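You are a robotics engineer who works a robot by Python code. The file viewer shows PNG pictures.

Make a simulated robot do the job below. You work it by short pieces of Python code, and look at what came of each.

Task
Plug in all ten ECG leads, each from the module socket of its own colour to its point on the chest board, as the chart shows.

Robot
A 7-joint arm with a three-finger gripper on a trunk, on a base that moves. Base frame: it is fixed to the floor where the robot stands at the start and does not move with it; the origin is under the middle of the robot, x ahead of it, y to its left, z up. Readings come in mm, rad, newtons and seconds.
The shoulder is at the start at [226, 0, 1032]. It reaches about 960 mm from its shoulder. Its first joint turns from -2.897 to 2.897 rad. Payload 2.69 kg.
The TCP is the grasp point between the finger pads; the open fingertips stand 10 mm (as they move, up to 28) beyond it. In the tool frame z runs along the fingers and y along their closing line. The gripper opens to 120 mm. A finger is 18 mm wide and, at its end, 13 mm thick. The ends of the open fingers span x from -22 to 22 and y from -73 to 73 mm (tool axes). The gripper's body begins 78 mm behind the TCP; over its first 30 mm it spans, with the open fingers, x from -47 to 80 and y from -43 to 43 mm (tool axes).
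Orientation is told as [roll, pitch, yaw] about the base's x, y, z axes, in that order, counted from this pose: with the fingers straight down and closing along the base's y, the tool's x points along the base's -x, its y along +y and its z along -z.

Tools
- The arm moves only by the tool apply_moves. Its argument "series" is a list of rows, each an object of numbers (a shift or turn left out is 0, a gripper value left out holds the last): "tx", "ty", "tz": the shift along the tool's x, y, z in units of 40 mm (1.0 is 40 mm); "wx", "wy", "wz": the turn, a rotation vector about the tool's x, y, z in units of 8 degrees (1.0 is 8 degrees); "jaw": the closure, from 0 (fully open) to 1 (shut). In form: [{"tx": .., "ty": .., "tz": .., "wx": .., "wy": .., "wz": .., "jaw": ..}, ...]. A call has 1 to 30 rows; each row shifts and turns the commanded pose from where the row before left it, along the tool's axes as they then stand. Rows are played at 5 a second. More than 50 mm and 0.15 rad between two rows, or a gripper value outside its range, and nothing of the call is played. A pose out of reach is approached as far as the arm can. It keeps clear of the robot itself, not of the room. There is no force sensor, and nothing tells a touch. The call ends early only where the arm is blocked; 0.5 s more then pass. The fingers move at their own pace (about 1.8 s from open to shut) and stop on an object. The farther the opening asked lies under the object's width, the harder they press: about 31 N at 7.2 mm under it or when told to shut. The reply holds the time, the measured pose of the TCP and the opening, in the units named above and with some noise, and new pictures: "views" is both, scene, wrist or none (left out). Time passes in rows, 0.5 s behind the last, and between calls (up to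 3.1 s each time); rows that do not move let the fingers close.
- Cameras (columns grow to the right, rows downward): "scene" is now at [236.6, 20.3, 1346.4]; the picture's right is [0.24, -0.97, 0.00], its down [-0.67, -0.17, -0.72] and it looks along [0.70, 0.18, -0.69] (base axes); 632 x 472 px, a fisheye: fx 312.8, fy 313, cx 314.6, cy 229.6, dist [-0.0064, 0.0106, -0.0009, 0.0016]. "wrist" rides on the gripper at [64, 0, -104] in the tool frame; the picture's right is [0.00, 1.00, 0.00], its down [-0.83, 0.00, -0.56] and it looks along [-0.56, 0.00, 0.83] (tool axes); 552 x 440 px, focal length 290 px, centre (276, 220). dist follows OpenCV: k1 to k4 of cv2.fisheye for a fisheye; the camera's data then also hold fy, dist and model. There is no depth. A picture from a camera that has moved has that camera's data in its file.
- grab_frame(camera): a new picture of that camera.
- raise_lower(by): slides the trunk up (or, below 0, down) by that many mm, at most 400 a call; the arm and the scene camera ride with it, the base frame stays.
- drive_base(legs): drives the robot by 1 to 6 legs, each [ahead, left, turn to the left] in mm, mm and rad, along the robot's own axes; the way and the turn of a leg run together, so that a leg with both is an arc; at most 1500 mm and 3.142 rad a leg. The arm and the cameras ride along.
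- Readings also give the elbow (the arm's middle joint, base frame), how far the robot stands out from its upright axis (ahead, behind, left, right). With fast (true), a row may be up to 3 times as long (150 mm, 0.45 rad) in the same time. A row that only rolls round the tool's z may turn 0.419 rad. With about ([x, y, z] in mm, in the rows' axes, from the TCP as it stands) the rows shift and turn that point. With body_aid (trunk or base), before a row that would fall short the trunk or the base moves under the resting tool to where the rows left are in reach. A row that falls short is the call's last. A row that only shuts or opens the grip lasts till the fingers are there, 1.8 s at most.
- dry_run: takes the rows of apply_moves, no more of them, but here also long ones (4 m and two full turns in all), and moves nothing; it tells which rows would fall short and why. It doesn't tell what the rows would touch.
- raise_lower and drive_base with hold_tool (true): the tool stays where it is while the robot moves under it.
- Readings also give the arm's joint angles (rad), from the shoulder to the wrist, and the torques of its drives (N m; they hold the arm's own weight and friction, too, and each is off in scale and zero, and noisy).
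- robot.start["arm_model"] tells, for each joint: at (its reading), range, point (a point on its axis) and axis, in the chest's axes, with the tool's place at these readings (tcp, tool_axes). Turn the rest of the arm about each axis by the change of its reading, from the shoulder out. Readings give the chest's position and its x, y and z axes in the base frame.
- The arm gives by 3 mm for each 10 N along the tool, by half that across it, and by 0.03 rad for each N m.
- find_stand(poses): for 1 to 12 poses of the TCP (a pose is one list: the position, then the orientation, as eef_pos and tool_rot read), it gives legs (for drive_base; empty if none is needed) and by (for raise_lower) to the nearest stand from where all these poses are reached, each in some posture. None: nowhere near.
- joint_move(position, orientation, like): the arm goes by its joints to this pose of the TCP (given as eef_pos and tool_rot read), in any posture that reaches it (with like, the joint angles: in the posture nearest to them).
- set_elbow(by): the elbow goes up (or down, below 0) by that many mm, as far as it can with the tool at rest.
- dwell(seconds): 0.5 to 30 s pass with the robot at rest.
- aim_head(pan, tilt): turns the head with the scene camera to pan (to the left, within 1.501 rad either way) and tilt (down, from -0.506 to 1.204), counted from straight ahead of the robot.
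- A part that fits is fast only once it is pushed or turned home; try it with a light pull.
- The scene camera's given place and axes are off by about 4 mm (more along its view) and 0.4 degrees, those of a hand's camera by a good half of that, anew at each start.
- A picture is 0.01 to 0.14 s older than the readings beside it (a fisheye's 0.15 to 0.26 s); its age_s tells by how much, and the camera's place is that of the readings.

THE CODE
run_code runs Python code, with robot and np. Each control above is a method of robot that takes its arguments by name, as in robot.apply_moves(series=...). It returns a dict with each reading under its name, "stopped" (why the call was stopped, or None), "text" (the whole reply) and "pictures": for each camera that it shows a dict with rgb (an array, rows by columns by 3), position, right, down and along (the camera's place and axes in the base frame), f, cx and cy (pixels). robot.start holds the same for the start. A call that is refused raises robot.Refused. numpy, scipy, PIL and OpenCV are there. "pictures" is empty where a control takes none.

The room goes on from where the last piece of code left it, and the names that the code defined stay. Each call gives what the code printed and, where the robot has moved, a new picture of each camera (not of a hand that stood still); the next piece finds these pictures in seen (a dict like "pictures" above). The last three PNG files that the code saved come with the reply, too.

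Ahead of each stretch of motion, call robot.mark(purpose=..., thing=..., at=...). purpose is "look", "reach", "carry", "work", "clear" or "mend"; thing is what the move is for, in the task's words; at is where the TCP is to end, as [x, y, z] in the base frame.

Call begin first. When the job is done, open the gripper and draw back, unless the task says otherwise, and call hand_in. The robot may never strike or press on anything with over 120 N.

Request:
begin()

```text
The code runs in /workdir/runs/start0.
clock: 0.0
eef_pos: [472.3, 354.9, 1009.1]
tool_rot: [0.002, 0.001, 0.001]
grip_width: 119.9
joint angles: [-1.913, 1.733, 1.117, 1.885, -1.883, -1.939, -0.07]
joint torques: [-0.49, 17.36, -9.95, -1.62, 0.07, 0.0, -0.11]
elbow: [136.9, 342.2, 1104.2]
trunk travel left (down, up): [-609.0, 5.0]
robot x, y, heading: [-0.1, -0.4, 0.002]
stands out: [518.0, 306.0, 435.0, 306.0]
chest position: [125.6, 0.3, 1031.5]
chest axes: [[1.0, 0.0, 0.0], [0.0, 1.0, 0.0], [0.0, 0.0, 1.0]]
head pan, tilt: [0.246, 0.766]
at 0 s; pictures: scene, wrist
```

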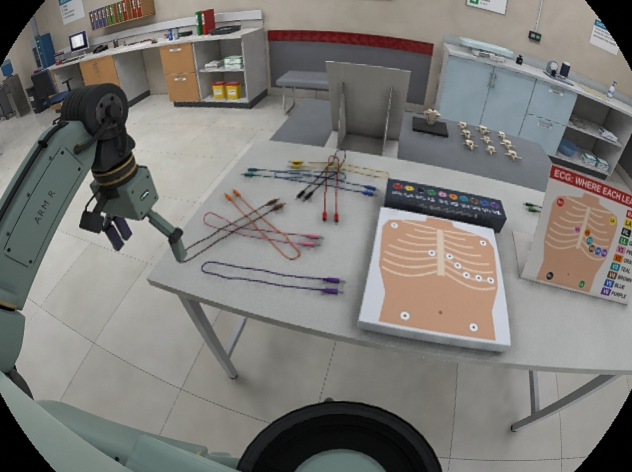

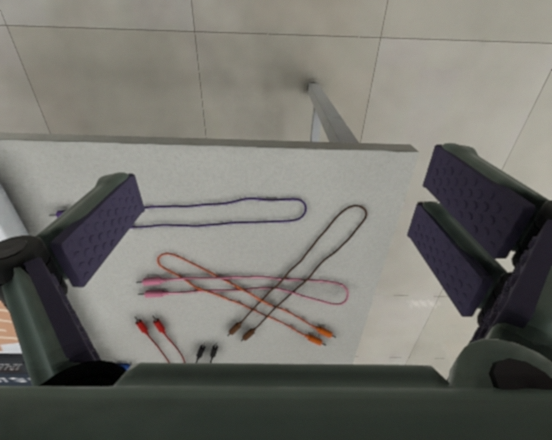

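```python
import numpy as np, cv2, os, json
from PIL import Image
print(os.getcwd())
s=robot.start
for k,v in s.items():
    if k not in('pictures','text'): print(k,v)
for c,p in s['pictures'].items():
    print(c,{k:(v if k!='rgb' else v.shape) for k,v in p.items()})
def save(img,name,scale=1,box=None):
    if box is not None:
        x0,y0,x1,y1=box; img=img[y0:y1,x0:x1]
    im=Image.fromarray(img.astype(np.uint8))
    if scale!=1: im=im.resize((int(im.width*scale),int(im.height*scale)),Image.LANCZOS)
    im.save(name)
sc=s['pictures']['scene']['rgb']
save(sc,'a.png',4,(160,130,420,330))
save(sc,'b.png',4,(350,150,632,370))
save(s['pictures']['wrist']['rgb'],'c.png',2.5)
```

```text
/workdir/runs/start0
stopped None
clock 0.0
eef_pos [472.3, 354.9, 1009.1]
tool_rot [0.002, 0.001, 0.001]
grip_width 119.9
joint angles [-1.913, 1.733, 1.117, 1.885, -1.883, -1.939, -0.07]
joint torques [-0.49, 17.36, -9.95, -1.62, 0.07, 0.0, -0.11]
elbow [136.9, 342.2, 1104.2]
trunk travel left (down, up) [-609.0, 5.0]
robot x, y, heading [-0.1, -0.4, 0.002]
stands out [518.0, 306.0, 435.0, 306.0]
chest position [125.6, 0.3, 1031.5]
chest axes [[1.0, 0.0, 0.0], [0.0, 1.0, 0.0], [0.0, 0.0, 1.0]]
head pan, tilt [0.246, 0.766]
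arm_model {'at': [-1.91236, 1.73294, 1.11736, 1.88443, -1.88356, -1.93976, -0.06964], 'range': [[-2.86234, 2.86234], [-1.15192, 2.16421], [-2.56563, 2.56563], [0.03491, 2.56563], [-2.86234, 2.86234], [-2.00713, 2.00713], [-3.00197, 3.00197]], 'point': [[100.0, 0.0, 100.0], [100.0, 0.0, 0.0], [64.3, 100.4, 17.4], [11.7, 343.0, 73.4], [117.3, 369.4, 125.1], [345.0, 353.8, 213.6], [345.0, 353.8, 143.6]], 'axis': [[0.0, 0.0, -1.0], [0.9422, 0.3349, 0.0], [-0.3305, 0.9299, 0.1614], [0.3641, 0.2834, -0.8872], [0.9302, -0.0638, 0.3614], [-0.0685, -0.9977, 0.0], [0.0007, -0.0001, -1.0]], 'slides': [False, False, False, False, False, False, False], 'tcp': [345.2, 353.8, -21.8], 'tool_axes': [[-1.0, -0.0012, -0.0007], [-0.0012, 1.0, -0.0001], [0.0007, -0.0001, -1.0]]}
scene {'position': array([ 236.6,   20.3, 1346.4]), 'right': array([ 0.2445, -0.9697,  0.    ]), 'down': array([-0.672 , -0.1694, -0.7209]), 'along': array([ 0.6991,  0.1762, -0.693 ]), 'f': 312.8, 'cx': 314.6, 'cy': 229.6, 'fy': 313.0, 'dist': array([-0.0064,  0.0106, -0.0009,  0.0016]), 'model': 'fisheye', 'age_s': 0.212, 'rgb': (472, 632, 3)}
wrist {'position': array([ 407.2,  353.7, 1113.3]), 'right': array([-0.0062,  1.    ,  0.    ]), 'down': array([0.8304, 0.0051, 0.557 ]), 'along': array([ 0.557 ,  0.0035, -0.8305]), 'f': 290.5, 'cx': 276.0, 'cy': 220.0, 'age_s': 0.054, 'rgb': (440, 552, 3)}
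at 0 s; pictures: a.png, b.png, c.png
```

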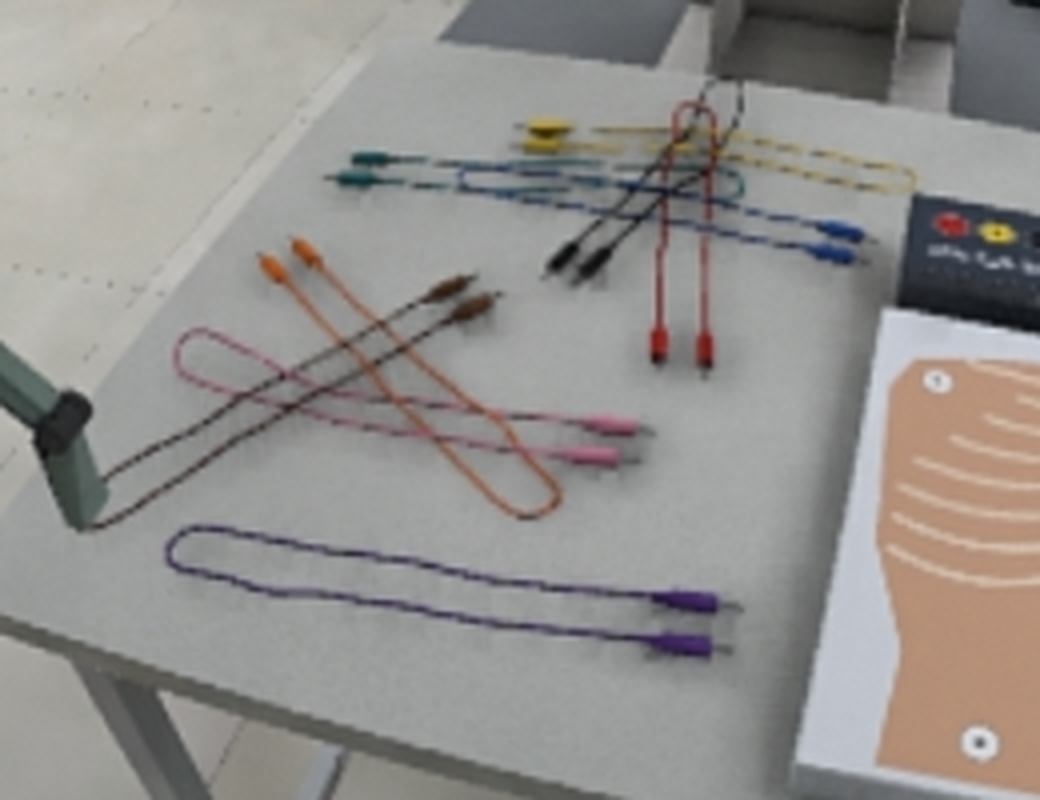

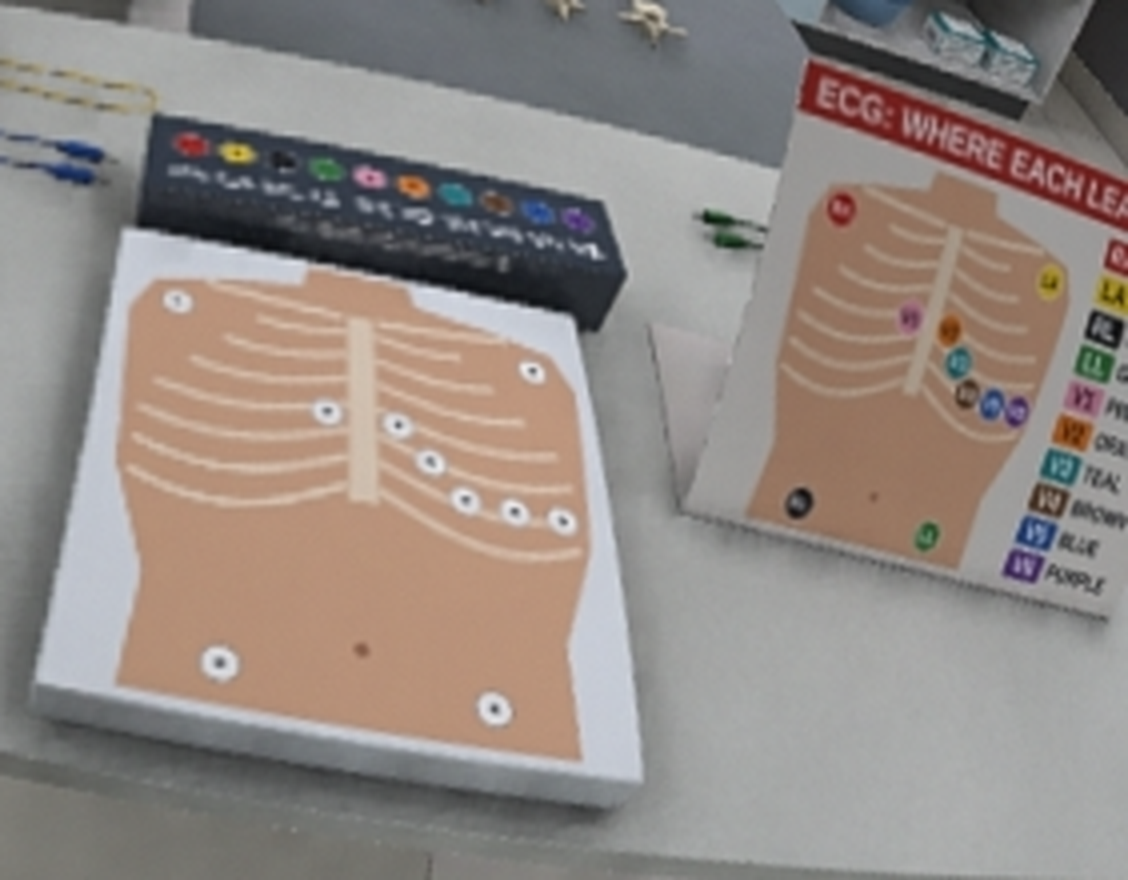

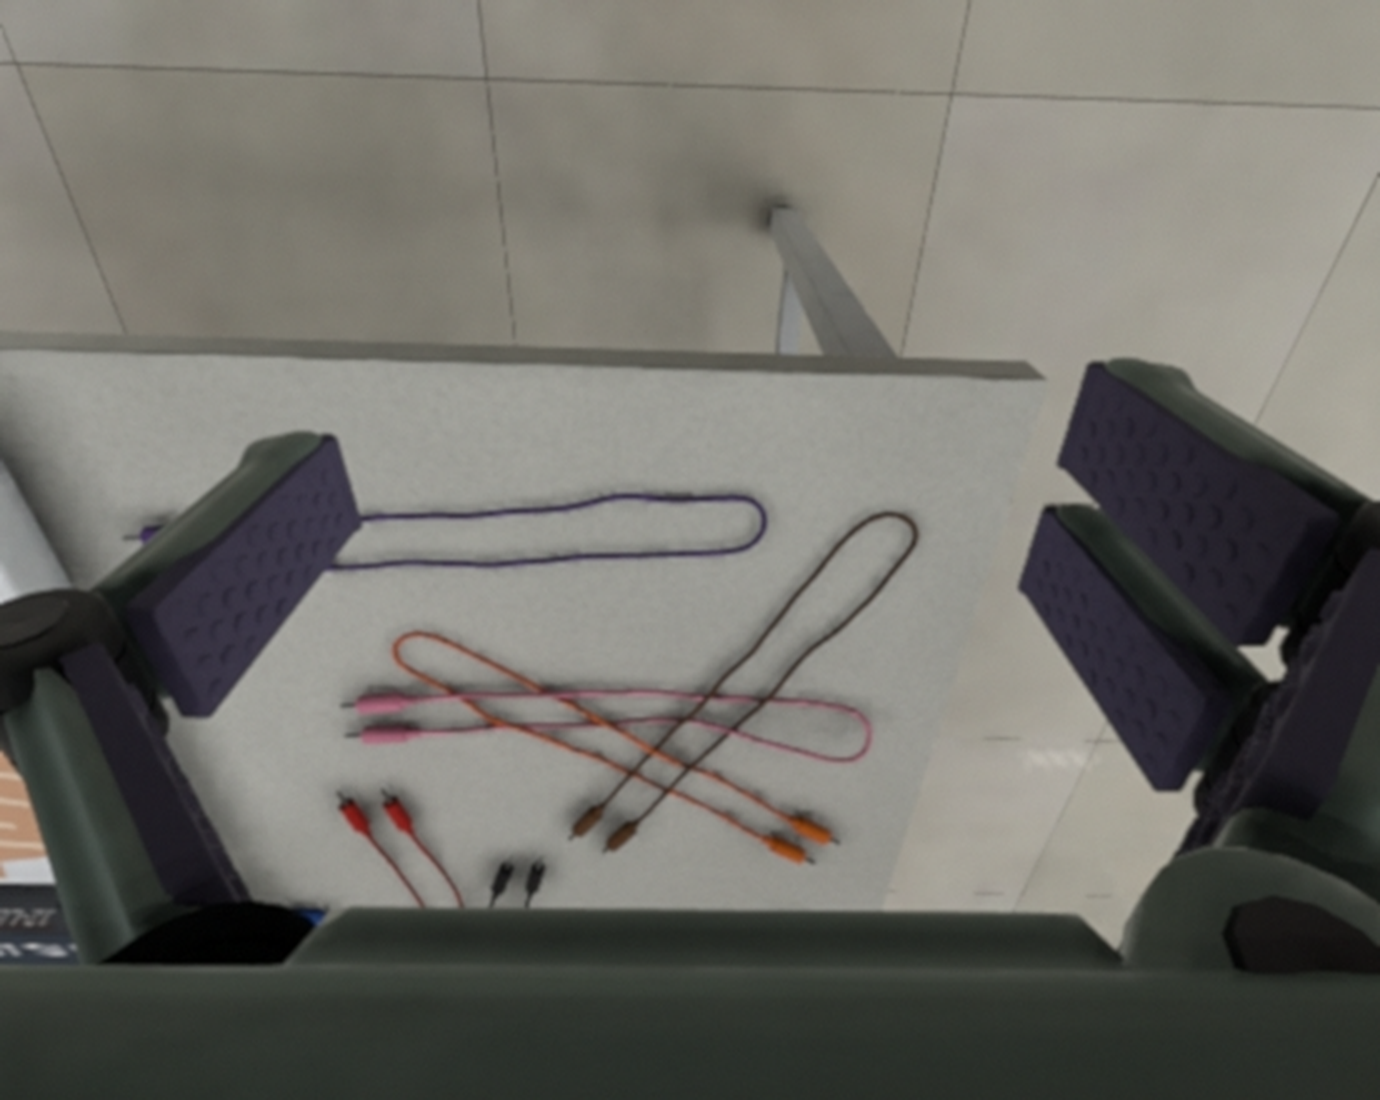

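```python
from scipy.spatial.transform import Rotation as Rot
from scipy.optimize import least_squares
np.set_printoptions(precision=2,suppress=True,linewidth=150)
def camR(c): return np.stack([c['right'],c['down'],c['along']],1)
def ray(c,u,v):
    x=(u-c['cx'])/c['f']; y=(v-c['cy'])/c.get('fy',c['f'])
    if c.get('model')=='fisheye':
        td=np.hypot(x,y); t=td; k=c['dist']
        for _ in range(20): t=td/(1+k[0]*t**2+k[1]*t**4+k[2]*t**6+k[3]*t**8)
        s=np.sin(t)/max(td,1e-9); d=np.array([x*s,y*s,np.cos(t)])
    else: d=np.array([x,y,1.])
    d=camR(c)@d; return d/np.linalg.norm(d)
def proj(c,P):
    P=np.asarray(P,float); q=(P-c['position'])@camR(c)
    if c.get('model')=='fisheye':
        r=np.hypot(q[...,0],q[...,1]); t=np.arctan2(r,q[...,2]); k=c['dist']
        td=t*(1+k[0]*t**2+k[1]*t**4+k[2]*t**6+k[3]*t**8); s=td/np.maximum(r,1e-9)
        return np.stack([c['cx']+c['f']*q[...,0]*s,c['cy']+c['fy']*q[...,1]*s],-1)
    return np.stack([c['cx']+c['f']*q[...,0]/q[...,2],c['cy']+c['f']*q[...,1]/q[...,2]],-1)
def onz(c,u,v,z):
    d=ray(c,u,v); return c['position']+d*(z-c['position'][2])/d[2]
def tri(obs):
    A=np.zeros((3,3));b=np.zeros(3)
    for c,u,v in obs:
        d=ray(c,u,v);M=np.eye(3)-np.outer(d,d);A+=M;b+=M@c['position']
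    P=np.linalg.solve(A,b)
    return P,[np.round(proj(c,P)-[u,v],1) for c,u,v in obs]
def avg(cam,n=6):
    ps=[robot.grab_frame(camera=cam) for _ in range(n)]
    cs=[p['pictures'][cam] for p in ps]
    c=dict(cs[-1]); c['rgb']=np.mean([x['rgb'].astype(float) for x in cs],0)
    for k in('position','right','down','along'): c[k]=np.mean([x[k] for x in cs],0)
    return c,ps
S0,ps=avg('scene',8); W0,pw=avg('wrist',8)
print(ps[-1]['text']); print([ (p.get('eef_pos'),p.get('tool_rot'),p.get('clock')) for p in pw])
print([p['pictures']['wrist']['position'] for p in pw])
def sa(x,y): return (160+(x+.5)/4-.5,130+(y+.5)/4-.5)
def wa(x,y): return ((x+.5)/2.5-.5,(y+.5)/2.5-.5)
for n,a,b in [('pink1',(592,457),(380,704)),('pink2',(610,425),(384,736)),('or1',(272,268),(812,830)),('or2',(306,253),(786,850)),('br1',(473,306),(587,822)),('br2',(448,289),(621,836)),('red1',(705,348),(352,816)),('red2',(659,343),(398,815))]:
    print(n,tri([(S0,*sa(*a)),(W0,*wa(*b))]))
```

```text
taken
[(None, None, None), (None, None, None), (None, None, None), (None, None, None), (None, None, None), (None, None, None), (None, None, None), (None, None, None)]
[array([ 407.2,  353.7, 1113.3]), array([ 407.2,  353.7, 1113.3]), array([ 407.2,  353.7, 1113.3]), array([ 407.2,  353.7, 1113.3]), array([ 407.2,  353.7, 1113.3]), array([ 407.2,  353.7, 1113.3]), array([ 407.2,  353.7, 1113.3]), array([ 407.2,  353.7, 1113.3])]
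pink1 (array([737.76, 164.2 , 795.05]), [array([-0. ,  0.7]), array([0. , 1.2])])
pink2 (array([766.38, 160.27, 795.39]), [array([-0. ,  0.8]), array([0. , 1.3])])
or1 (array([866.68, 444.6 , 792.13]), [array([0.1, 0.7]), array([0.4, 1.1])])
or2 (array([890.98, 427.69, 791.39]), [array([0.1, 0.5]), array([0.3, 0.8])])
br1 (array([859.74, 282.76, 791.51]), [array([0.1, 0.8]), array([0.2, 1.3])])
br2 (array([873.52, 306.41, 792.39]), [array([0.1, 0.5]), array([0.2, 0.9])])
red1 (array([852.9 , 117.15, 793.07]), [array([0. , 1.1]), array([0.1, 1.7])])
red2 (array([853.7 , 148.7 , 790.78]), [array([0. , 0.8]), array([0.1, 1.3])])
at 0 s; pictures: none, as the robot has not moved
```

```python
def ortho(c,z,x0,x1,y0,y1,res=1.0,grid=50):
    # top view: picture up = +x, picture right = -y
    xs=np.arange(x1,x0,-res); ys=np.arange(y1,y0,-res)
    X,Y=np.meshgrid(xs,ys,indexing='ij'); P=np.stack([X,Y,np.full_like(X,z)],-1)
    uv=proj(c,P).astype(np.float32)
    im=cv2.remap(c['rgb'].astype(np.float32),uv[...,0],uv[...,1],cv2.INTER_CUBIC)
    im=np.clip(im,0,255).astype(np.uint8).copy()
    if grid:
        for x in np.arange(np.ceil(x0/grid)*grid,x1,grid):
            r=int(round((x1-x)/res)); cv2.line(im,(0,r),(12,r),(255,255,0),1); cv2.putText(im,str(int(x)),(14,r+4),0,0.4,(0,0,255),1)
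        for y in np.arange(np.ceil(y0/grid)*grid,y1,grid):
            q=int(round((y1-y)/res)); cv2.line(im,(q,0),(q,12),(255,255,0),1); cv2.putText(im,str(int(y)),(q-12,24),0,0.4,(0,0,255),1)
    return im
robot.mark(purpose='look',thing='chart and green lead',at=[472,355,1009])
r=robot.aim_head(pan=-0.35,tilt=0.70)
print(r['text'])
S1,_=avg('scene',8)
save(S1['rgb'],'a.png',3,(130,110,560,380))
save(ortho(S0,790,480,1300,-700,600,1.0),'b.png')
save(ortho(S1,790,480,1300,-900,400,1.0),'c.png')
```

```text
clock: 1.4
eef_pos: [472.3, 354.9, 1009.1]
tool_rot: [0.002, 0.001, 0.001]
grip_width: 119.9
joint angles: [-1.913, 1.733, 1.117, 1.885, -1.883, -1.939, -0.07]
joint torques: [-0.19, 17.66, -9.76, -1.97, 0.09, -0.02, -0.12]
elbow: [136.9, 342.2, 1104.2]
trunk travel left (down, up): [-609.0, 5.0]
robot x, y, heading: [-0.1, -0.4, 0.002]
stands out: [518.0, 306.0, 435.0, 306.0]
chest position: [125.6, 0.3, 1031.5]
chest axes: [[1.0, 0.0, 0.0], [0.0, 1.0, 0.0], [0.0, 0.0, 1.0]]
head pan, tilt: [-0.353, 0.7]
at 1 s; pictures: scene, wrist, a.png, b.png, c.png
```

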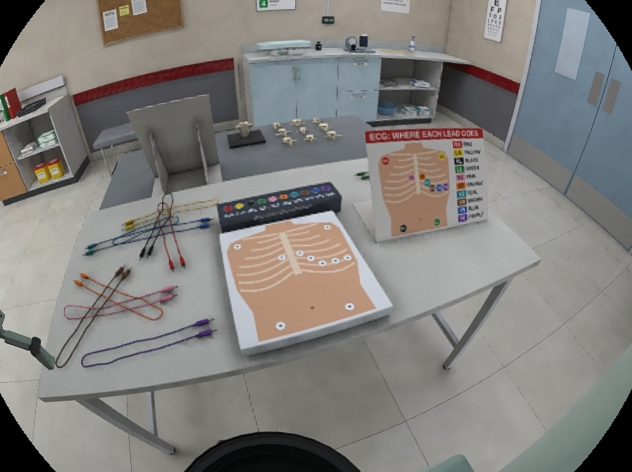

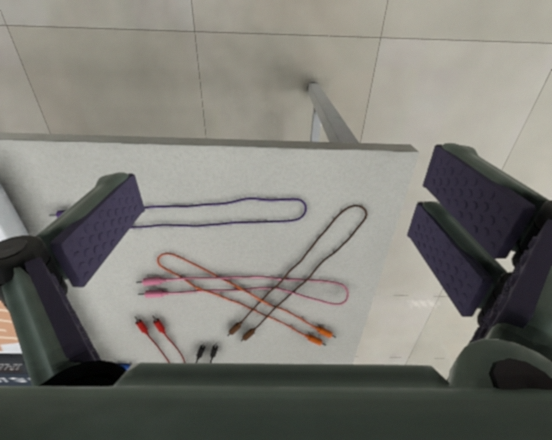

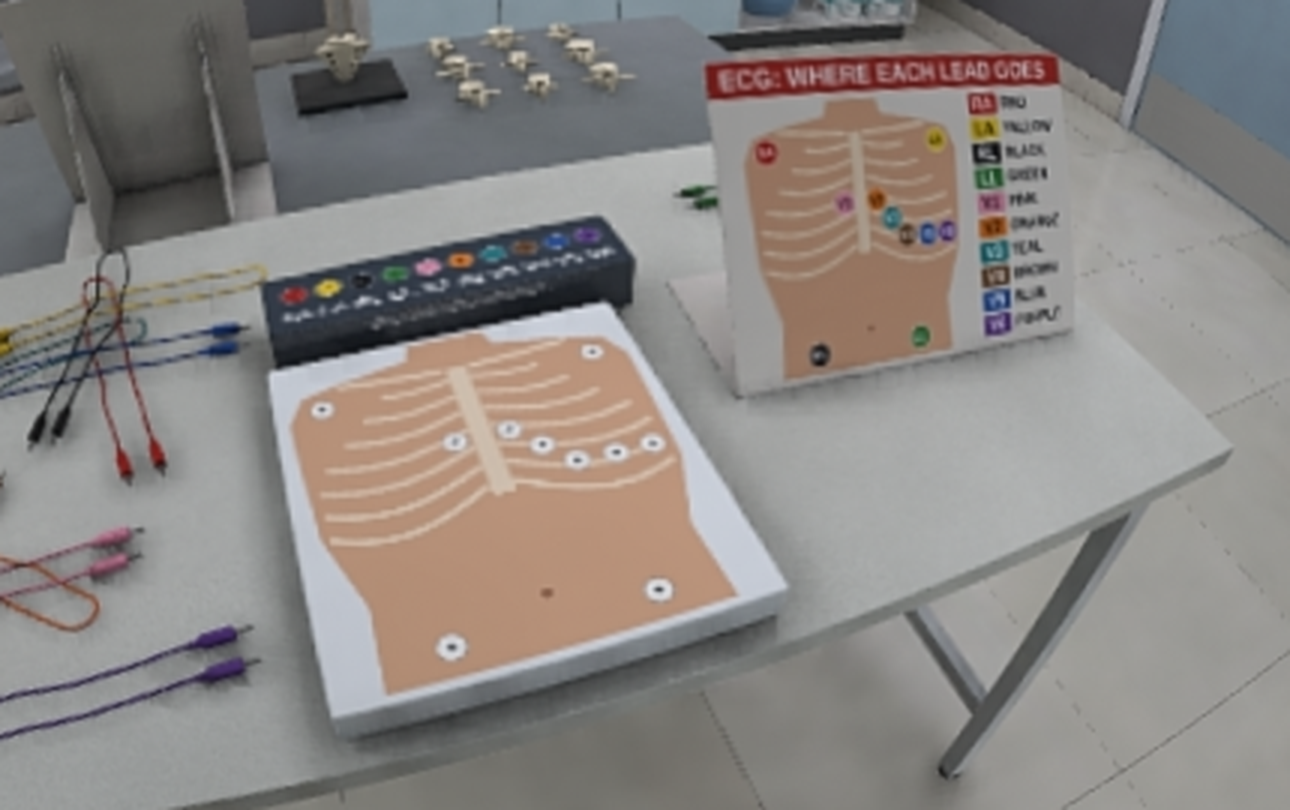

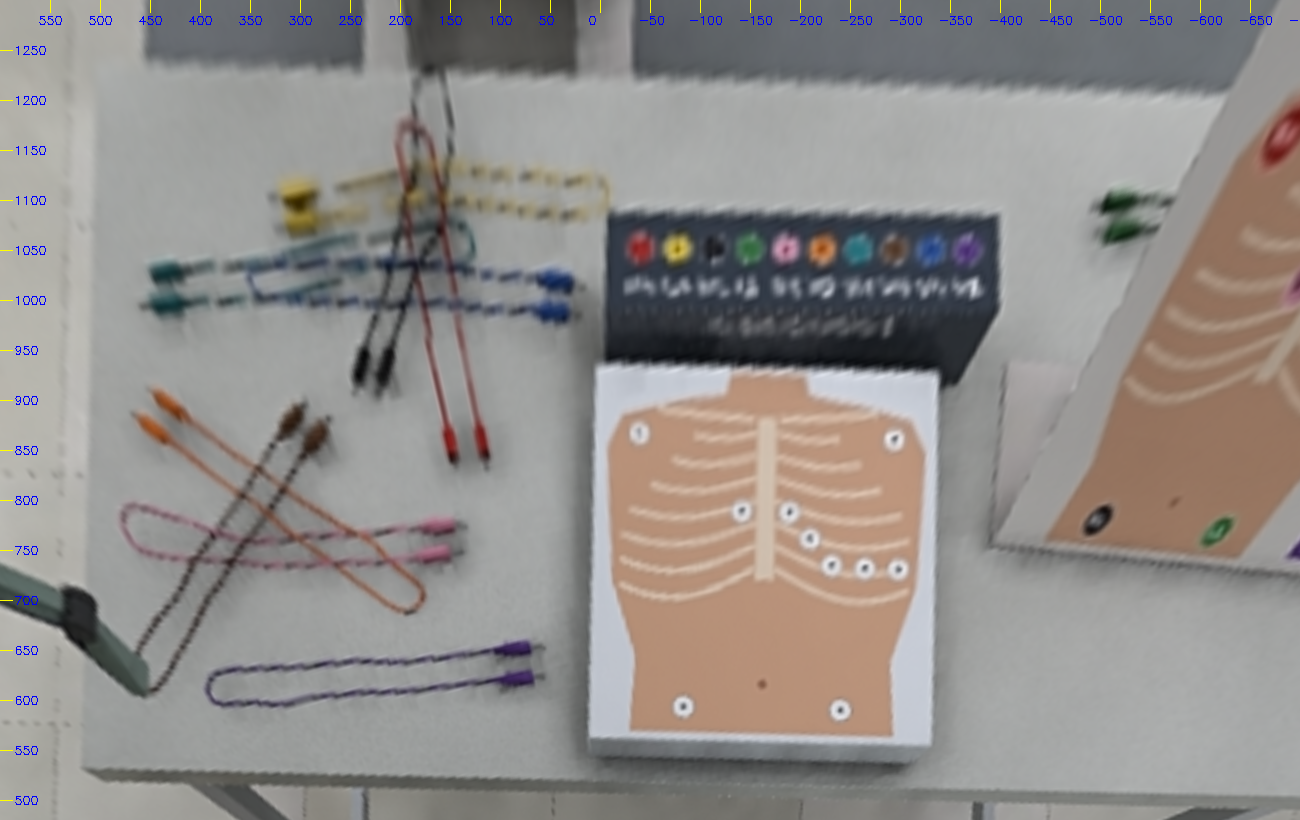

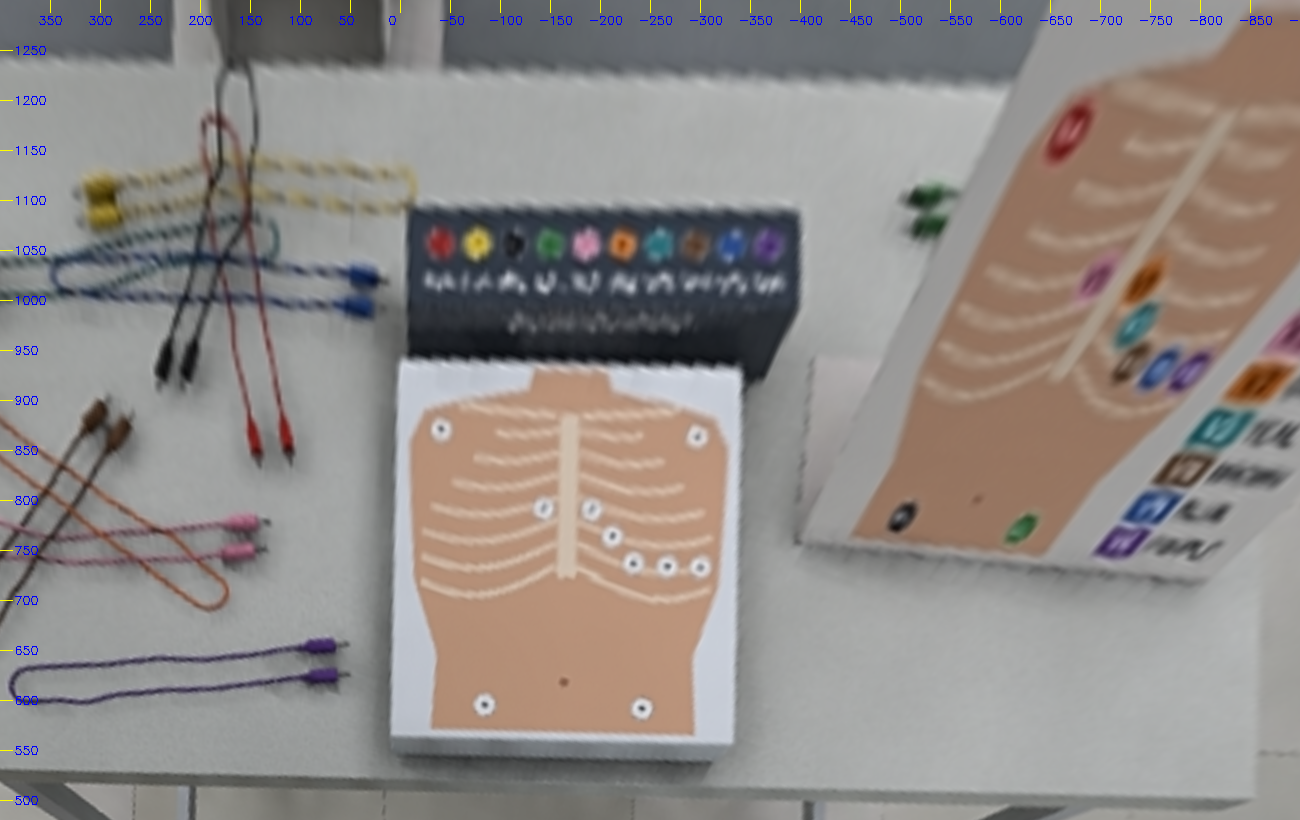

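```python
save(S0['rgb'],'a.png',5,(40,70,220,280))
save(W0['rgb'],'b.png',9,(120,255,260,370))
save(S1['rgb'],'c.png',7,(360,120,500,245))
print(r.keys())
print(seen['wrist']['position'],seen['wrist']['right'],seen['wrist']['along'])
print([m for m in dir(robot) if not m.startswith('_')])
```

```text
dict_keys(['stopped', 'text', 'clock', 'eef_pos', 'tool_rot', 'grip_width', 'joint angles', 'joint torques', 'elbow', 'trunk travel left (down, up)', 'robot x, y, heading', 'stands out', 'chest position', 'chest axes', 'head pan, tilt', 'pictures'])
[ 407.2  353.7 1113.3] [-0.01  1.    0.  ] [ 0.56  0.   -0.83]
['Refused', 'start']
at 1 s; pictures: a.png, b.png, c.png
```

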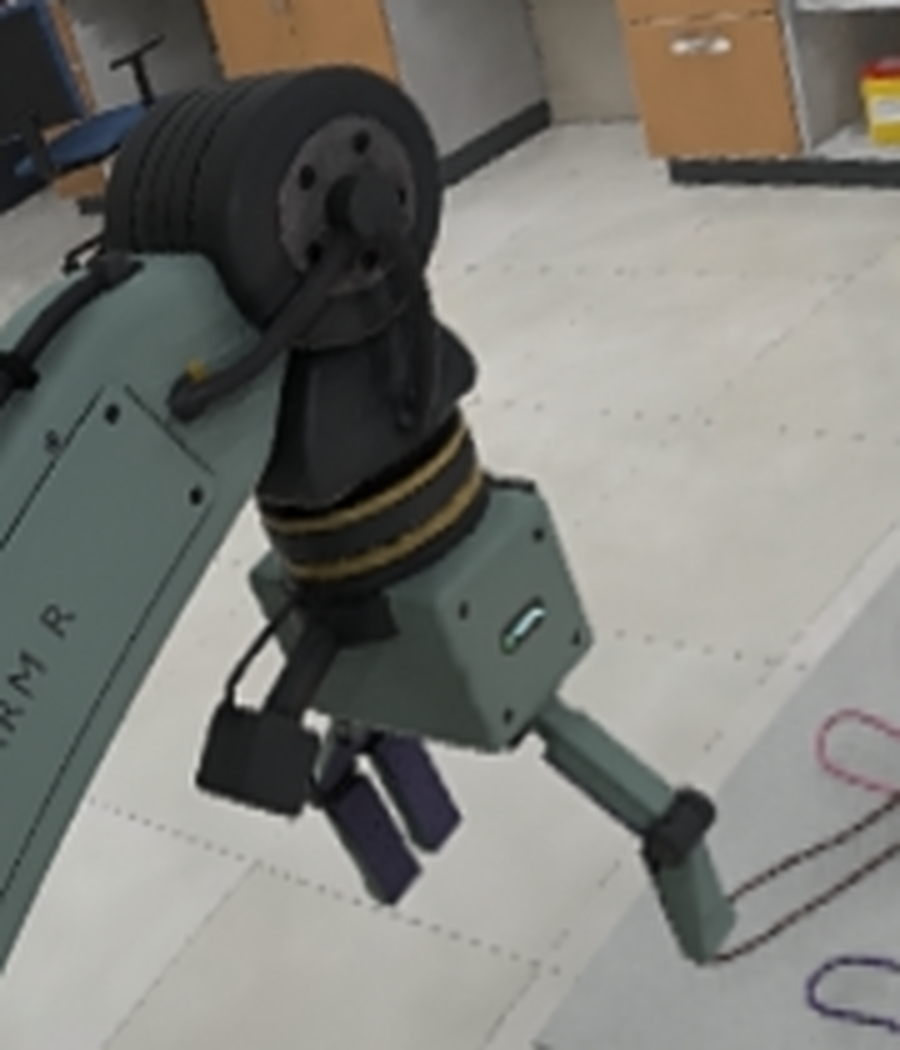

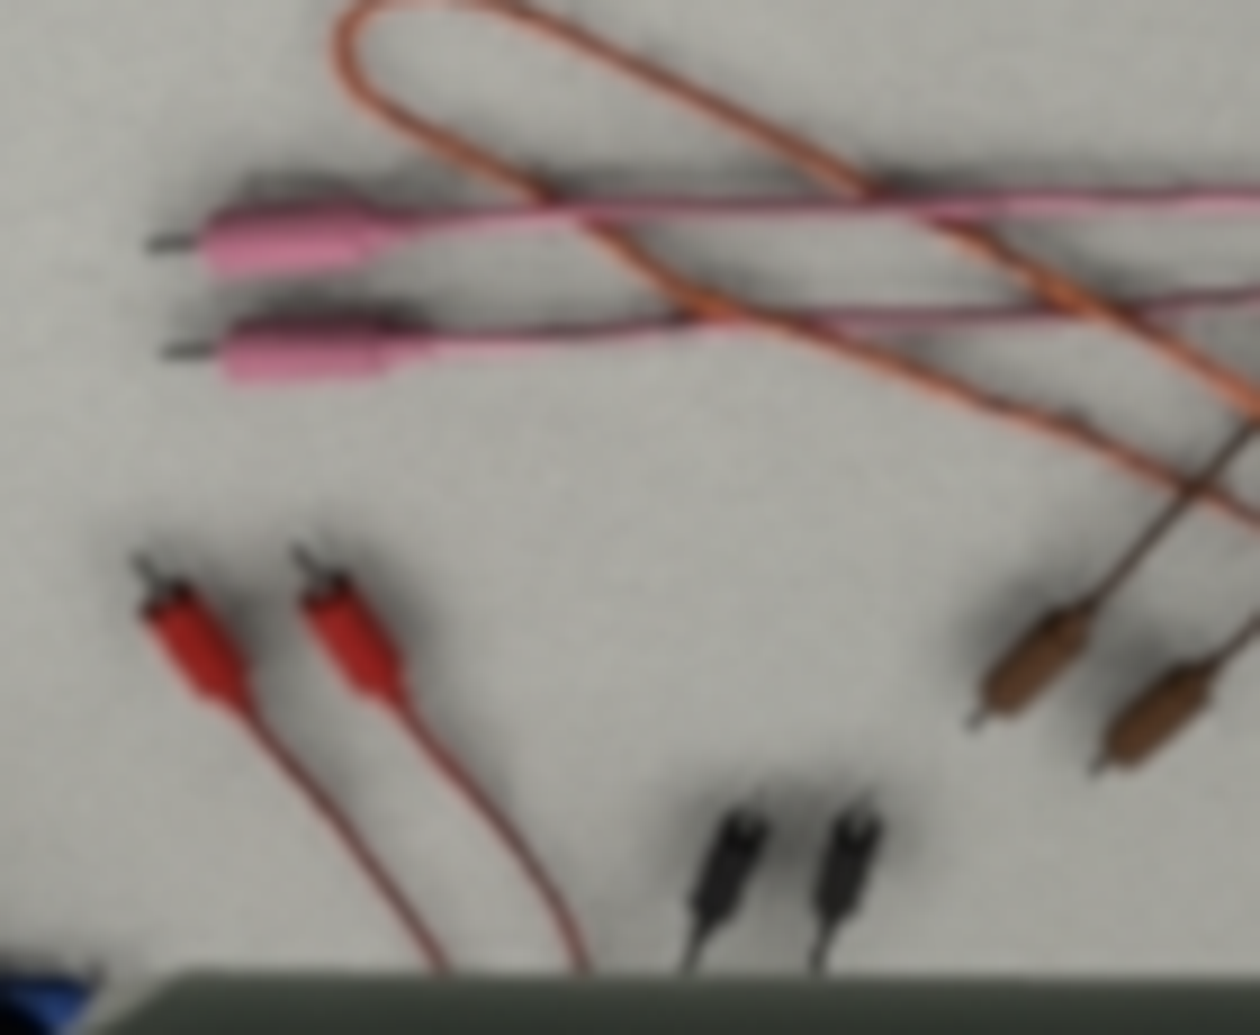

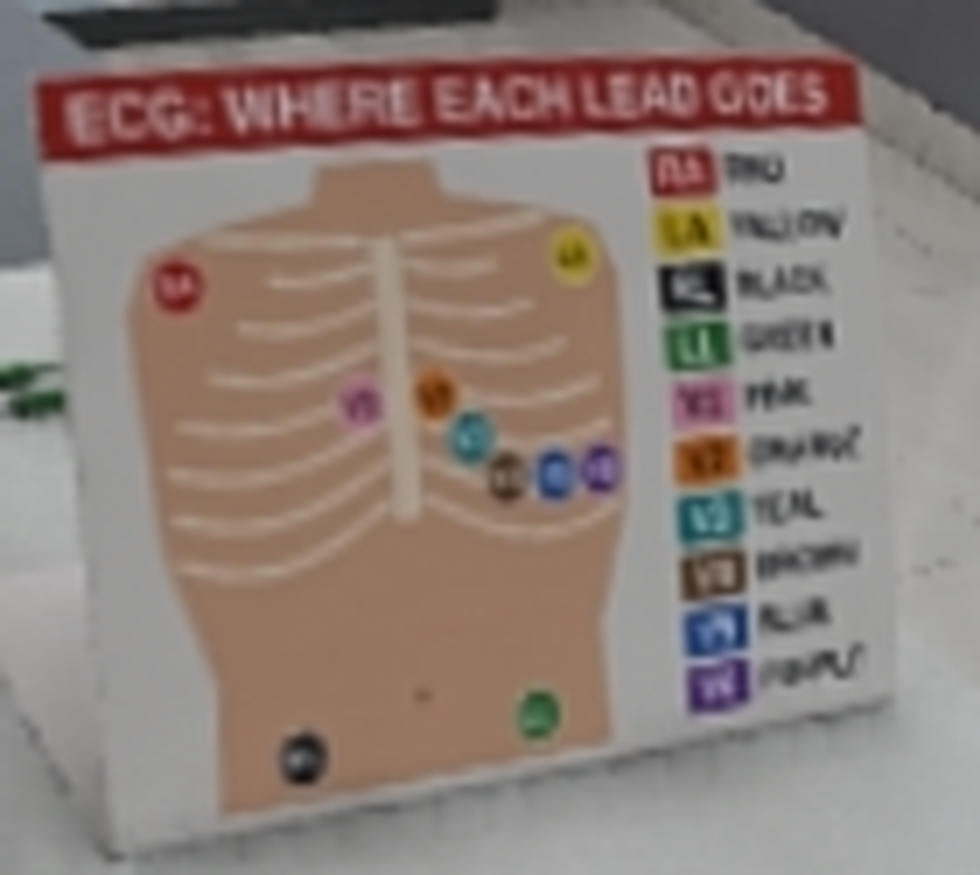

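```python
R0=np.diag([-1.,1,-1])
def Rrpy(rpy): return Rot.from_euler('xyz',rpy).as_matrix()@R0
def rpy(R): return Rot.from_matrix(R@R0).as_euler('xyz')
def Rv(v): return Rot.from_rotvec(v).as_matrix()
def Ryaw(yaw,tilt=0.):
    # yaw in deg; tilt in deg about the tool's y: >0 dips the tool's +x (camera) side
    return Rv([0,0,np.radians(yaw)])@R0@Rv([0,-np.radians(tilt),0])
class St: pass
st=St(); st.P=np.array(s['eef_pos'],float); st.R=Rrpy(s['tool_rot']); st.jaw=0.; st.last=r; st.log=[]
def jaw_of(w): return float(np.clip(1-w/120.,0,1))
def rows_from(poses,P=None,R=None):
    P=st.P if P is None else P; R=st.R if R is None else R
    rows=[]
    for P2,R2,j in poses:
        t=R.T@(P2-P)/40; w=Rot.from_matrix(R.T@R2).as_rotvec()/np.radians(8)
        rows.append(dict(tx=float(t[0]),ty=float(t[1]),tz=float(t[2]),wx=float(w[0]),wy=float(w[1]),wz=float(w[2]),jaw=float(j)))
        P,R=P2,R2
    return rows
def plan(wps,v=44,w=0.135,blend=30,acc=0.34,P=None,R=None,jaw=None):
    """smooth path through waypoints (P,R,jaw): corners rounded, speed ramps at both ends"""
    P=st.P if P is None else P; R=st.R if R is None else R; j=st.jaw if jaw is None else jaw
    pts=[(P,R,j)]
    for a in wps: pts.append((np.array(a[0],float),pts[-1][1] if a[1] is None else a[1],pts[-1][2] if len(a)<3 or a[2] is None else a[2]))
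    D=[]
    for (p0,r0,j0),(p1,r1,j1) in zip(pts[:-1],pts[1:]):
        rv=Rot.from_matrix(r0.T@r1).as_rotvec()
        c=max(np.linalg.norm(p1-p0)/v,np.linalg.norm(rv)/w,1e-3); n=max(int(np.ceil(c*20)),1)
        for k in range(n): f=k/n; D.append((p0+(p1-p0)*f,r0@Rv(rv*f),j0+(j1-j0)*f))
    D.append(pts[-1])
    Ps=np.array([d[0] for d in D]); Q=Rot.from_matrix([d[1] for d in D]).as_quat(); J=np.array([d[2] for d in D])
    for i in range(1,len(Q)):
        if Q[i]@Q[i-1]<0: Q[i]*=-1
    if len(pts)>2 and blend>0:
        h=int(blend/v*20); X=np.c_[Ps,Q]; Y=X.copy()
        for i in range(len(X)):
            m=min(h,i,len(X)-1-i); Y[i]=X[i-m:i+m+1].mean(0)
        Ps=Y[:,:3]; Q=Y[:,3:]/np.linalg.norm(Y[:,3:],axis=1)[:,None]
    RR=Rot.from_quat(Q)
    ds=np.maximum(np.linalg.norm(np.diff(Ps,axis=0),axis=1)/v,(RR[:-1].inv()*RR[1:]).magnitude()/w)+1e-9
    S=np.r_[0,np.cumsum(ds)]; n=1
    while True:
        k=np.arange(n); sp=np.minimum(1,np.minimum((k+1)*acc,(n-k)*acc))
        if sp.sum()>=S[-1]: break
        n+=1
    out=[]
    for sv in np.cumsum(sp)/sp.sum()*S[-1]:
        q=np.array([np.interp(sv,S,Q[:,i]) for i in range(4)])
        out.append((np.array([np.interp(sv,S,Ps[:,i]) for i in range(3)]),Rot.from_quat(q).as_matrix(),float(np.interp(sv,S,J))))
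    out[-1]=pts[-1]
    return out
def show(r):
    Pm=np.array(r['eef_pos']); Rm=Rrpy(r['tool_rot'])
    print('t',r['clock'],'eef',Pm,'err',Pm-st.P,'roterr(deg)',np.degrees(Rot.from_matrix(Rm@st.R.T).as_rotvec()),'w',r['grip_width'],'q',np.array(r['joint angles']),'elb',r['elbow'],'STOP '+str(r['stopped']) if r['stopped'] else '')
def run(poses,views='none',**kw):
    for i in range(0,len(poses),30):
        ch=poses[i:i+30]
        r=robot.apply_moves(series=rows_from(ch),views=views,**kw)
        st.P,st.R,st.jaw=ch[-1]; st.last=r
        st.log.append((st.P.copy(),st.R.copy(),r))
        if r['stopped']: print(r['text']); break
    show(r); return r
def dry(poses):
    if len(poses)>30: poses=[poses[i] for i in np.linspace(0,len(poses)-1,30).round().astype(int)]
    r=robot.dry_run(series=rows_from(poses)); print(r['text']); return r
AM=s['arm_model']
def fk(q,chest=np.array([125.6,0.3,1031.5]),CA=np.eye(3)):
    R=np.eye(3); t=np.zeros(3); pts=[]
    for i in range(7):
        p=np.array(AM['point'][i]); a=np.array(AM['axis'][i]); a=a/np.linalg.norm(a)
        pts.append(chest+CA@(R@p+t))
        Ri=Rv(a*(q[i]-AM['at'][i])); t=R@(p-Ri@p)+t; R=R@Ri
    return chest+CA@(R@np.array(AM['tcp'])+t),CA@R@np.array(AM['tool_axes']).T,pts
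print(fk(s['joint angles'])[:2]); print(fk(np.zeros(7)))
def pose6(P,R): return [float(x) for x in P]+[float(x) for x in rpy(R)]
for name,ps in [('purple',[pose6([622,85,815],Ryaw(90)),pose6([720,10,880],Ryaw(90,45)),pose6([705,-283,860],Ryaw(90)),pose6([981,-334,880],Ryaw(90))]),
 ('all',[pose6([622,85,815],Ryaw(90)),pose6([575,-78,860],Ryaw(90)),pose6([880,440,815],Ryaw(-120)),pose6([981,-334,880],Ryaw(90))]),
 ('far',[pose6([1110,300,815],Ryaw(-90)),pose6([1030,435,815],Ryaw(-90)),pose6([760,10,880],Ryaw(90,45)),pose6([981,-234,880],Ryaw(90))])]:
    print(name,robot.find_stand(poses=ps)['text'])
```

```text
(array([ 470.78,  354.21, 1009.79]), array([[-1., -0.,  0.],
       [-0.,  1.,  0.],
       [-0.,  0., -1.]]))
(array([225.56,   0.34,  76.09]), array([[-1.,  0., -0.],
       [ 0.,  1., -0.],
       [ 0., -0., -1.]]), [array([ 225.6,    0.3, 1131.5]), array([ 225.6,    0.3, 1031.5]), array([225.57,   0.31, 923.53]), array([260.84,   0.38, 671.51]), array([225.58,   0.32, 556.28]), array([225.58,   0.34, 311.49]), array([225.51,   0.34, 241.49])])
purple legs: [[225.0, -75.0, 0.0], [0.0, 0.0, -0.262]]
by: 0.0
all legs: None
by: None
far legs: [[375.0, 75.0, 0.0]]
by: 0.0
at 1 s; pictures: scene, wrist
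```

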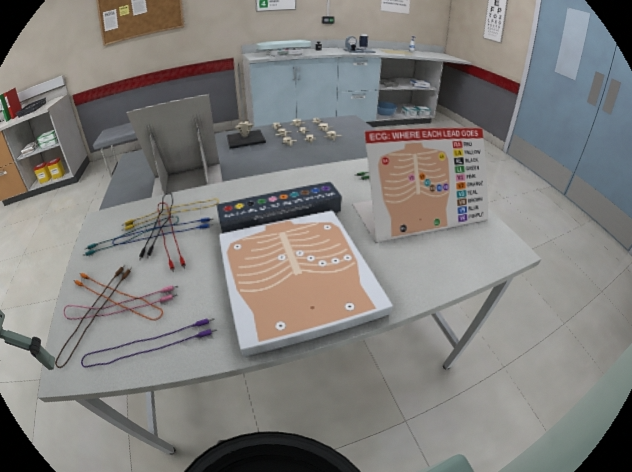

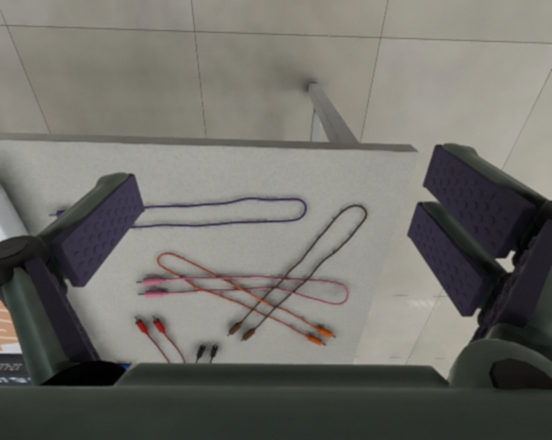

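```python
RG=np.array(AM['range'])
def swivel(q,chest):
    P,R,pts=fk(q,chest); S=pts[1]; E=pts[3]; W=pts[5]
    n=(W-S)/np.linalg.norm(W-S); up=np.array([0,0,1.]); up=up-n*(up@n); up/=np.linalg.norm(up); lf=np.cross(up,n)
    e=E-S; return np.degrees(np.arctan2(e@lf,e@up))   # 0 = elbow up, 90 = elbow left
def ik(P,R,sw,base,q0=None):
    chest=np.array([125.6+base[0],0.3+base[1],1031.5+(base[2] if len(base)>2 else 0)])
    q0=np.array(s['joint angles']) if q0 is None else q0
    def f(q):
        p,r,_=fk(q,chest)
        return np.r_[(p-P)/100,Rot.from_matrix(r@R.T).as_rotvec(),np.radians(swivel(q,chest)-sw)]
    o=least_squares(f,q0); return o.x,np.abs(o.fun).max()
print(swivel(s['joint angles'],np.array([125.6,0.3,1031.5])))
base=(175,-100)
for n,P,R in [('pick',[622,85,815],Ryaw(90)),('hookL',[720,20,860],Ryaw(90,40)),('V6',[705,-283,860],Ryaw(90)),('V6',[705,-283,860],Ryaw(0)),('mod',[981,-334,880],Ryaw(0)),('hookR',[640,-330,860],Ryaw(-90,40)),('hookback',[1030,-100,880],Ryaw(0,40))]:
    print(n); q=None
    for sw in (80,60,40,20,0):
        q,e=ik(np.array(P,float),R,sw,base,q); print('  ',sw,q,round(e,3),'margin',round(min((q-RG[:,0]).min(),(RG[:,1]-q).min()),2))
print(Ryaw(90,40))
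```

```text
97.92392512432312
pick
   80 [-1.96  1.76  1.56  2.52 -1.69 -1.43 -2.12] 0.0 margin 0.05
   60 [-1.94  2.09  1.68  2.52 -1.82 -1.1  -2.06] 0.0 margin 0.05
   40 [-1.86  2.41  1.83  2.52 -2.01 -0.79 -1.92] 0.0 margin -0.25
   20 [-1.61  2.72  2.16  2.52 -2.37 -0.51 -1.6 ] 0.0 margin -0.56
   0 [-0.7   2.89  3.14  2.52 -3.14 -0.38 -0.88] 0.0 margin -0.73
hookL
   80 [-1.11  1.74  1.61  2.42 -1.46 -2.09 -2.83] 0.0 margin -0.08
   60 [-1.07  2.07  1.74  2.42 -1.59 -1.76 -2.85] 0.0 margin 0.1
   40 [-0.96  2.38  1.94  2.42 -1.71 -1.44 -2.82] 0.0 margin -0.22
   20 [-0.67  2.66  2.3   2.42 -1.86 -1.12 -2.75] 0.0 margin -0.5
   0 [ 0.1   2.81  3.14  2.42 -2.07 -0.82 -2.6 ] 0.0 margin -0.64
V6
   80 [-0.63  1.8   1.48  2.29 -1.81 -1.49 -3.23] 0.0 margin -0.23
   60 [-0.64  2.12  1.62  2.29 -1.97 -1.19 -3.13] 0.0 margin -0.13
   40 [-0.58  2.43  1.8   2.29 -2.21 -0.91 -2.95] 0.0 margin -0.27
   20 [-0.34  2.73  2.15  2.29 -2.59 -0.69 -2.62] 0.0 margin -0.56
   0 [ 0.54  2.89  3.14  2.29 -3.14 -0.6  -2.11] 0.0 margin -0.73
V6
   80 [-0.63  1.8   1.48  2.29 -1.81 -1.49 -1.66] 0.0 margin 0.27
   60 [-0.64  2.12  1.62  2.29 -1.97 -1.19 -1.56] 0.0 margin 0.05
   40 [-0.58  2.43  1.8   2.29 -2.21 -0.91 -1.38] 0.0 margin -0.27
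   20 [-0.35  2.73  2.15  2.29 -2.59 -0.69 -1.05] 0.0 margin -0.56
   0 [ 0.54  2.89  3.14  2.29 -3.14 -0.6  -0.54] 0.0 margin -0.73
mod
   80 [-0.23  1.78  1.64  1.21 -1.79 -1.58 -0.98] 0.0 margin 0.38
   60 [-0.18  1.97  1.94  1.22 -2.08 -1.4  -0.91] 0.0 margin 0.19
   40 [-0.07  2.14  2.28  1.22 -2.4  -1.24 -0.78] 0.0 margin 0.02
   20 [ 0.13  2.27  2.68  1.22 -2.76 -1.13 -0.6 ] 0.0 margin -0.12
   0 [ 0.38  2.31  3.14  1.22 -3.14 -1.1  -0.38] 0.0 margin -0.58
hookR
   80 [-3.94  4.54  1.62  4.05 -1.82  0.74  3.36] 0.0 margin -2.38
   60 [-3.9   4.23  1.78  4.05 -2.16  0.45  3.58] 0.0 margin -2.07
   40 [-3.77  3.93  2.01  4.05 -3.04  0.28  4.35] 0.0 margin -1.77
   20 [-3.47  3.68  2.41  4.05 -4.03  0.41  5.23] 0.0 margin -2.23
   0 [-2.82  3.56  3.14  4.05 -4.42  0.69  5.51] 0.0 margin -2.51
hookback
   80 [-0.94  1.75  1.62  1.89 -1.1  -1.09 -1.12] 0.0 margin 0.42
   60 [-0.9   2.03  1.85  1.89 -1.23 -0.83 -1.26] 0.0 margin 0.14
   40 [-0.76  2.28  2.13  1.89 -1.34 -0.56 -1.38] 0.0 margin -0.12
   20 [-0.47  2.49  2.54  1.89 -1.42 -0.28 -1.51] 0.0 margin -0.33
   0 [ 0.    2.58  3.14  1.89 -0.04 -0.01 -3.1 ] 0.0 margin -0.58
[[-0.   -1.    0.  ]
 [-0.77  0.    0.64]
 [-0.64  0.   -0.77]]
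at 1 s; pictures: none, as the robot has not moved
```

```python
robot.mark(purpose='reach',thing='purple lead',at=[647,255,1009])
r=robot.drive_base(legs=[[175,-100,0]])
print(r['text'])
st.P=np.array(r['eef_pos'],float); st.R=Rrpy(r['tool_rot']); st.last=r
W1,_=avg('wrist',6); S2,_=avg('scene',6)
print({k:v for k,v in W1.items() if k!='rgb'})
print(fk(r['joint angles'],np.array(r['chest position']),np.array(r['chest axes']).T)[0])
```

```text
clock: 3.3
eef_pos: [645.4, 250.1, 1009.2]
tool_rot: [-0.001, 0.001, -0.005]
grip_width: 119.9
joint angles: [-1.913, 1.733, 1.117, 1.885, -1.883, -1.939, -0.07]
joint torques: [-0.39, 17.14, -9.67, -1.96, 0.06, 0.0, -0.13]
elbow: [313.0, 241.6, 1104.2]
trunk travel left (down, up): [-609.0, 5.0]
robot x, y, heading: [168.9, -101.8, -0.001]
stands out: [518.0, 306.0, 435.0, 306.0]
chest position: [298.9, -102.2, 1031.4]
chest axes: [[1.0, -0.0054, -0.0002], [0.0054, 1.0, 0.0001], [0.0002, -0.0001, 1.0]]
head pan, tilt: [-0.353, 0.7]
{'position': array([ 580.2,  249.9, 1113.9]), 'right': array([-0.,  1.,  0.]), 'down': array([0.83, 0.  , 0.56]), 'along': array([ 0.56,  0.  , -0.83]), 'f': 290.5, 'cx': 276.0, 'cy': 220.0, 'age_s': 0.031}
[ 645.98  249.85 1009.65]
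at 3 s; pictures: scene, wrist
```

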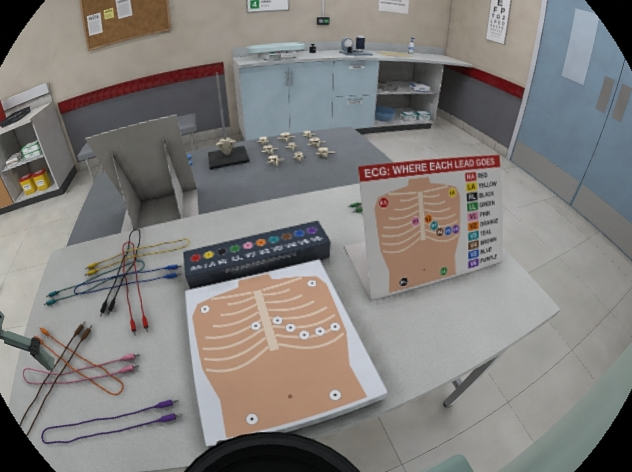

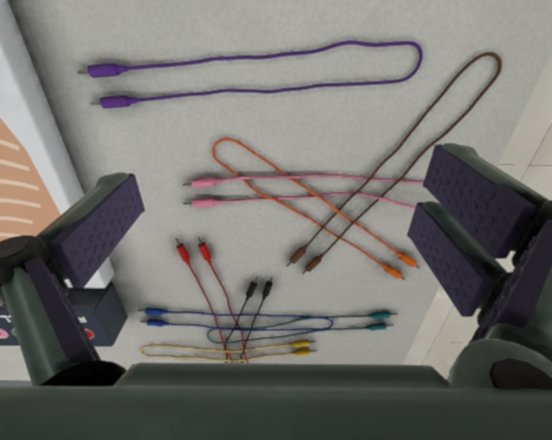

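```python
save(W1['rgb'],'a.png',10,(65,50,175,120))
save(ortho(W1,790,560,1200,-60,520,0.6),'b.png')
save(S2['rgb'],'c.png',5,(170,210,400,450))
print(np.round(camR(W1),4).tolist())
```

```text
[[-0.0004, 0.8311, 0.5561], [1.0, 0.0003, 0.0003], [0.0001, 0.5561, -0.8311]]
at 3 s; pictures: a.png, b.png, c.png
```

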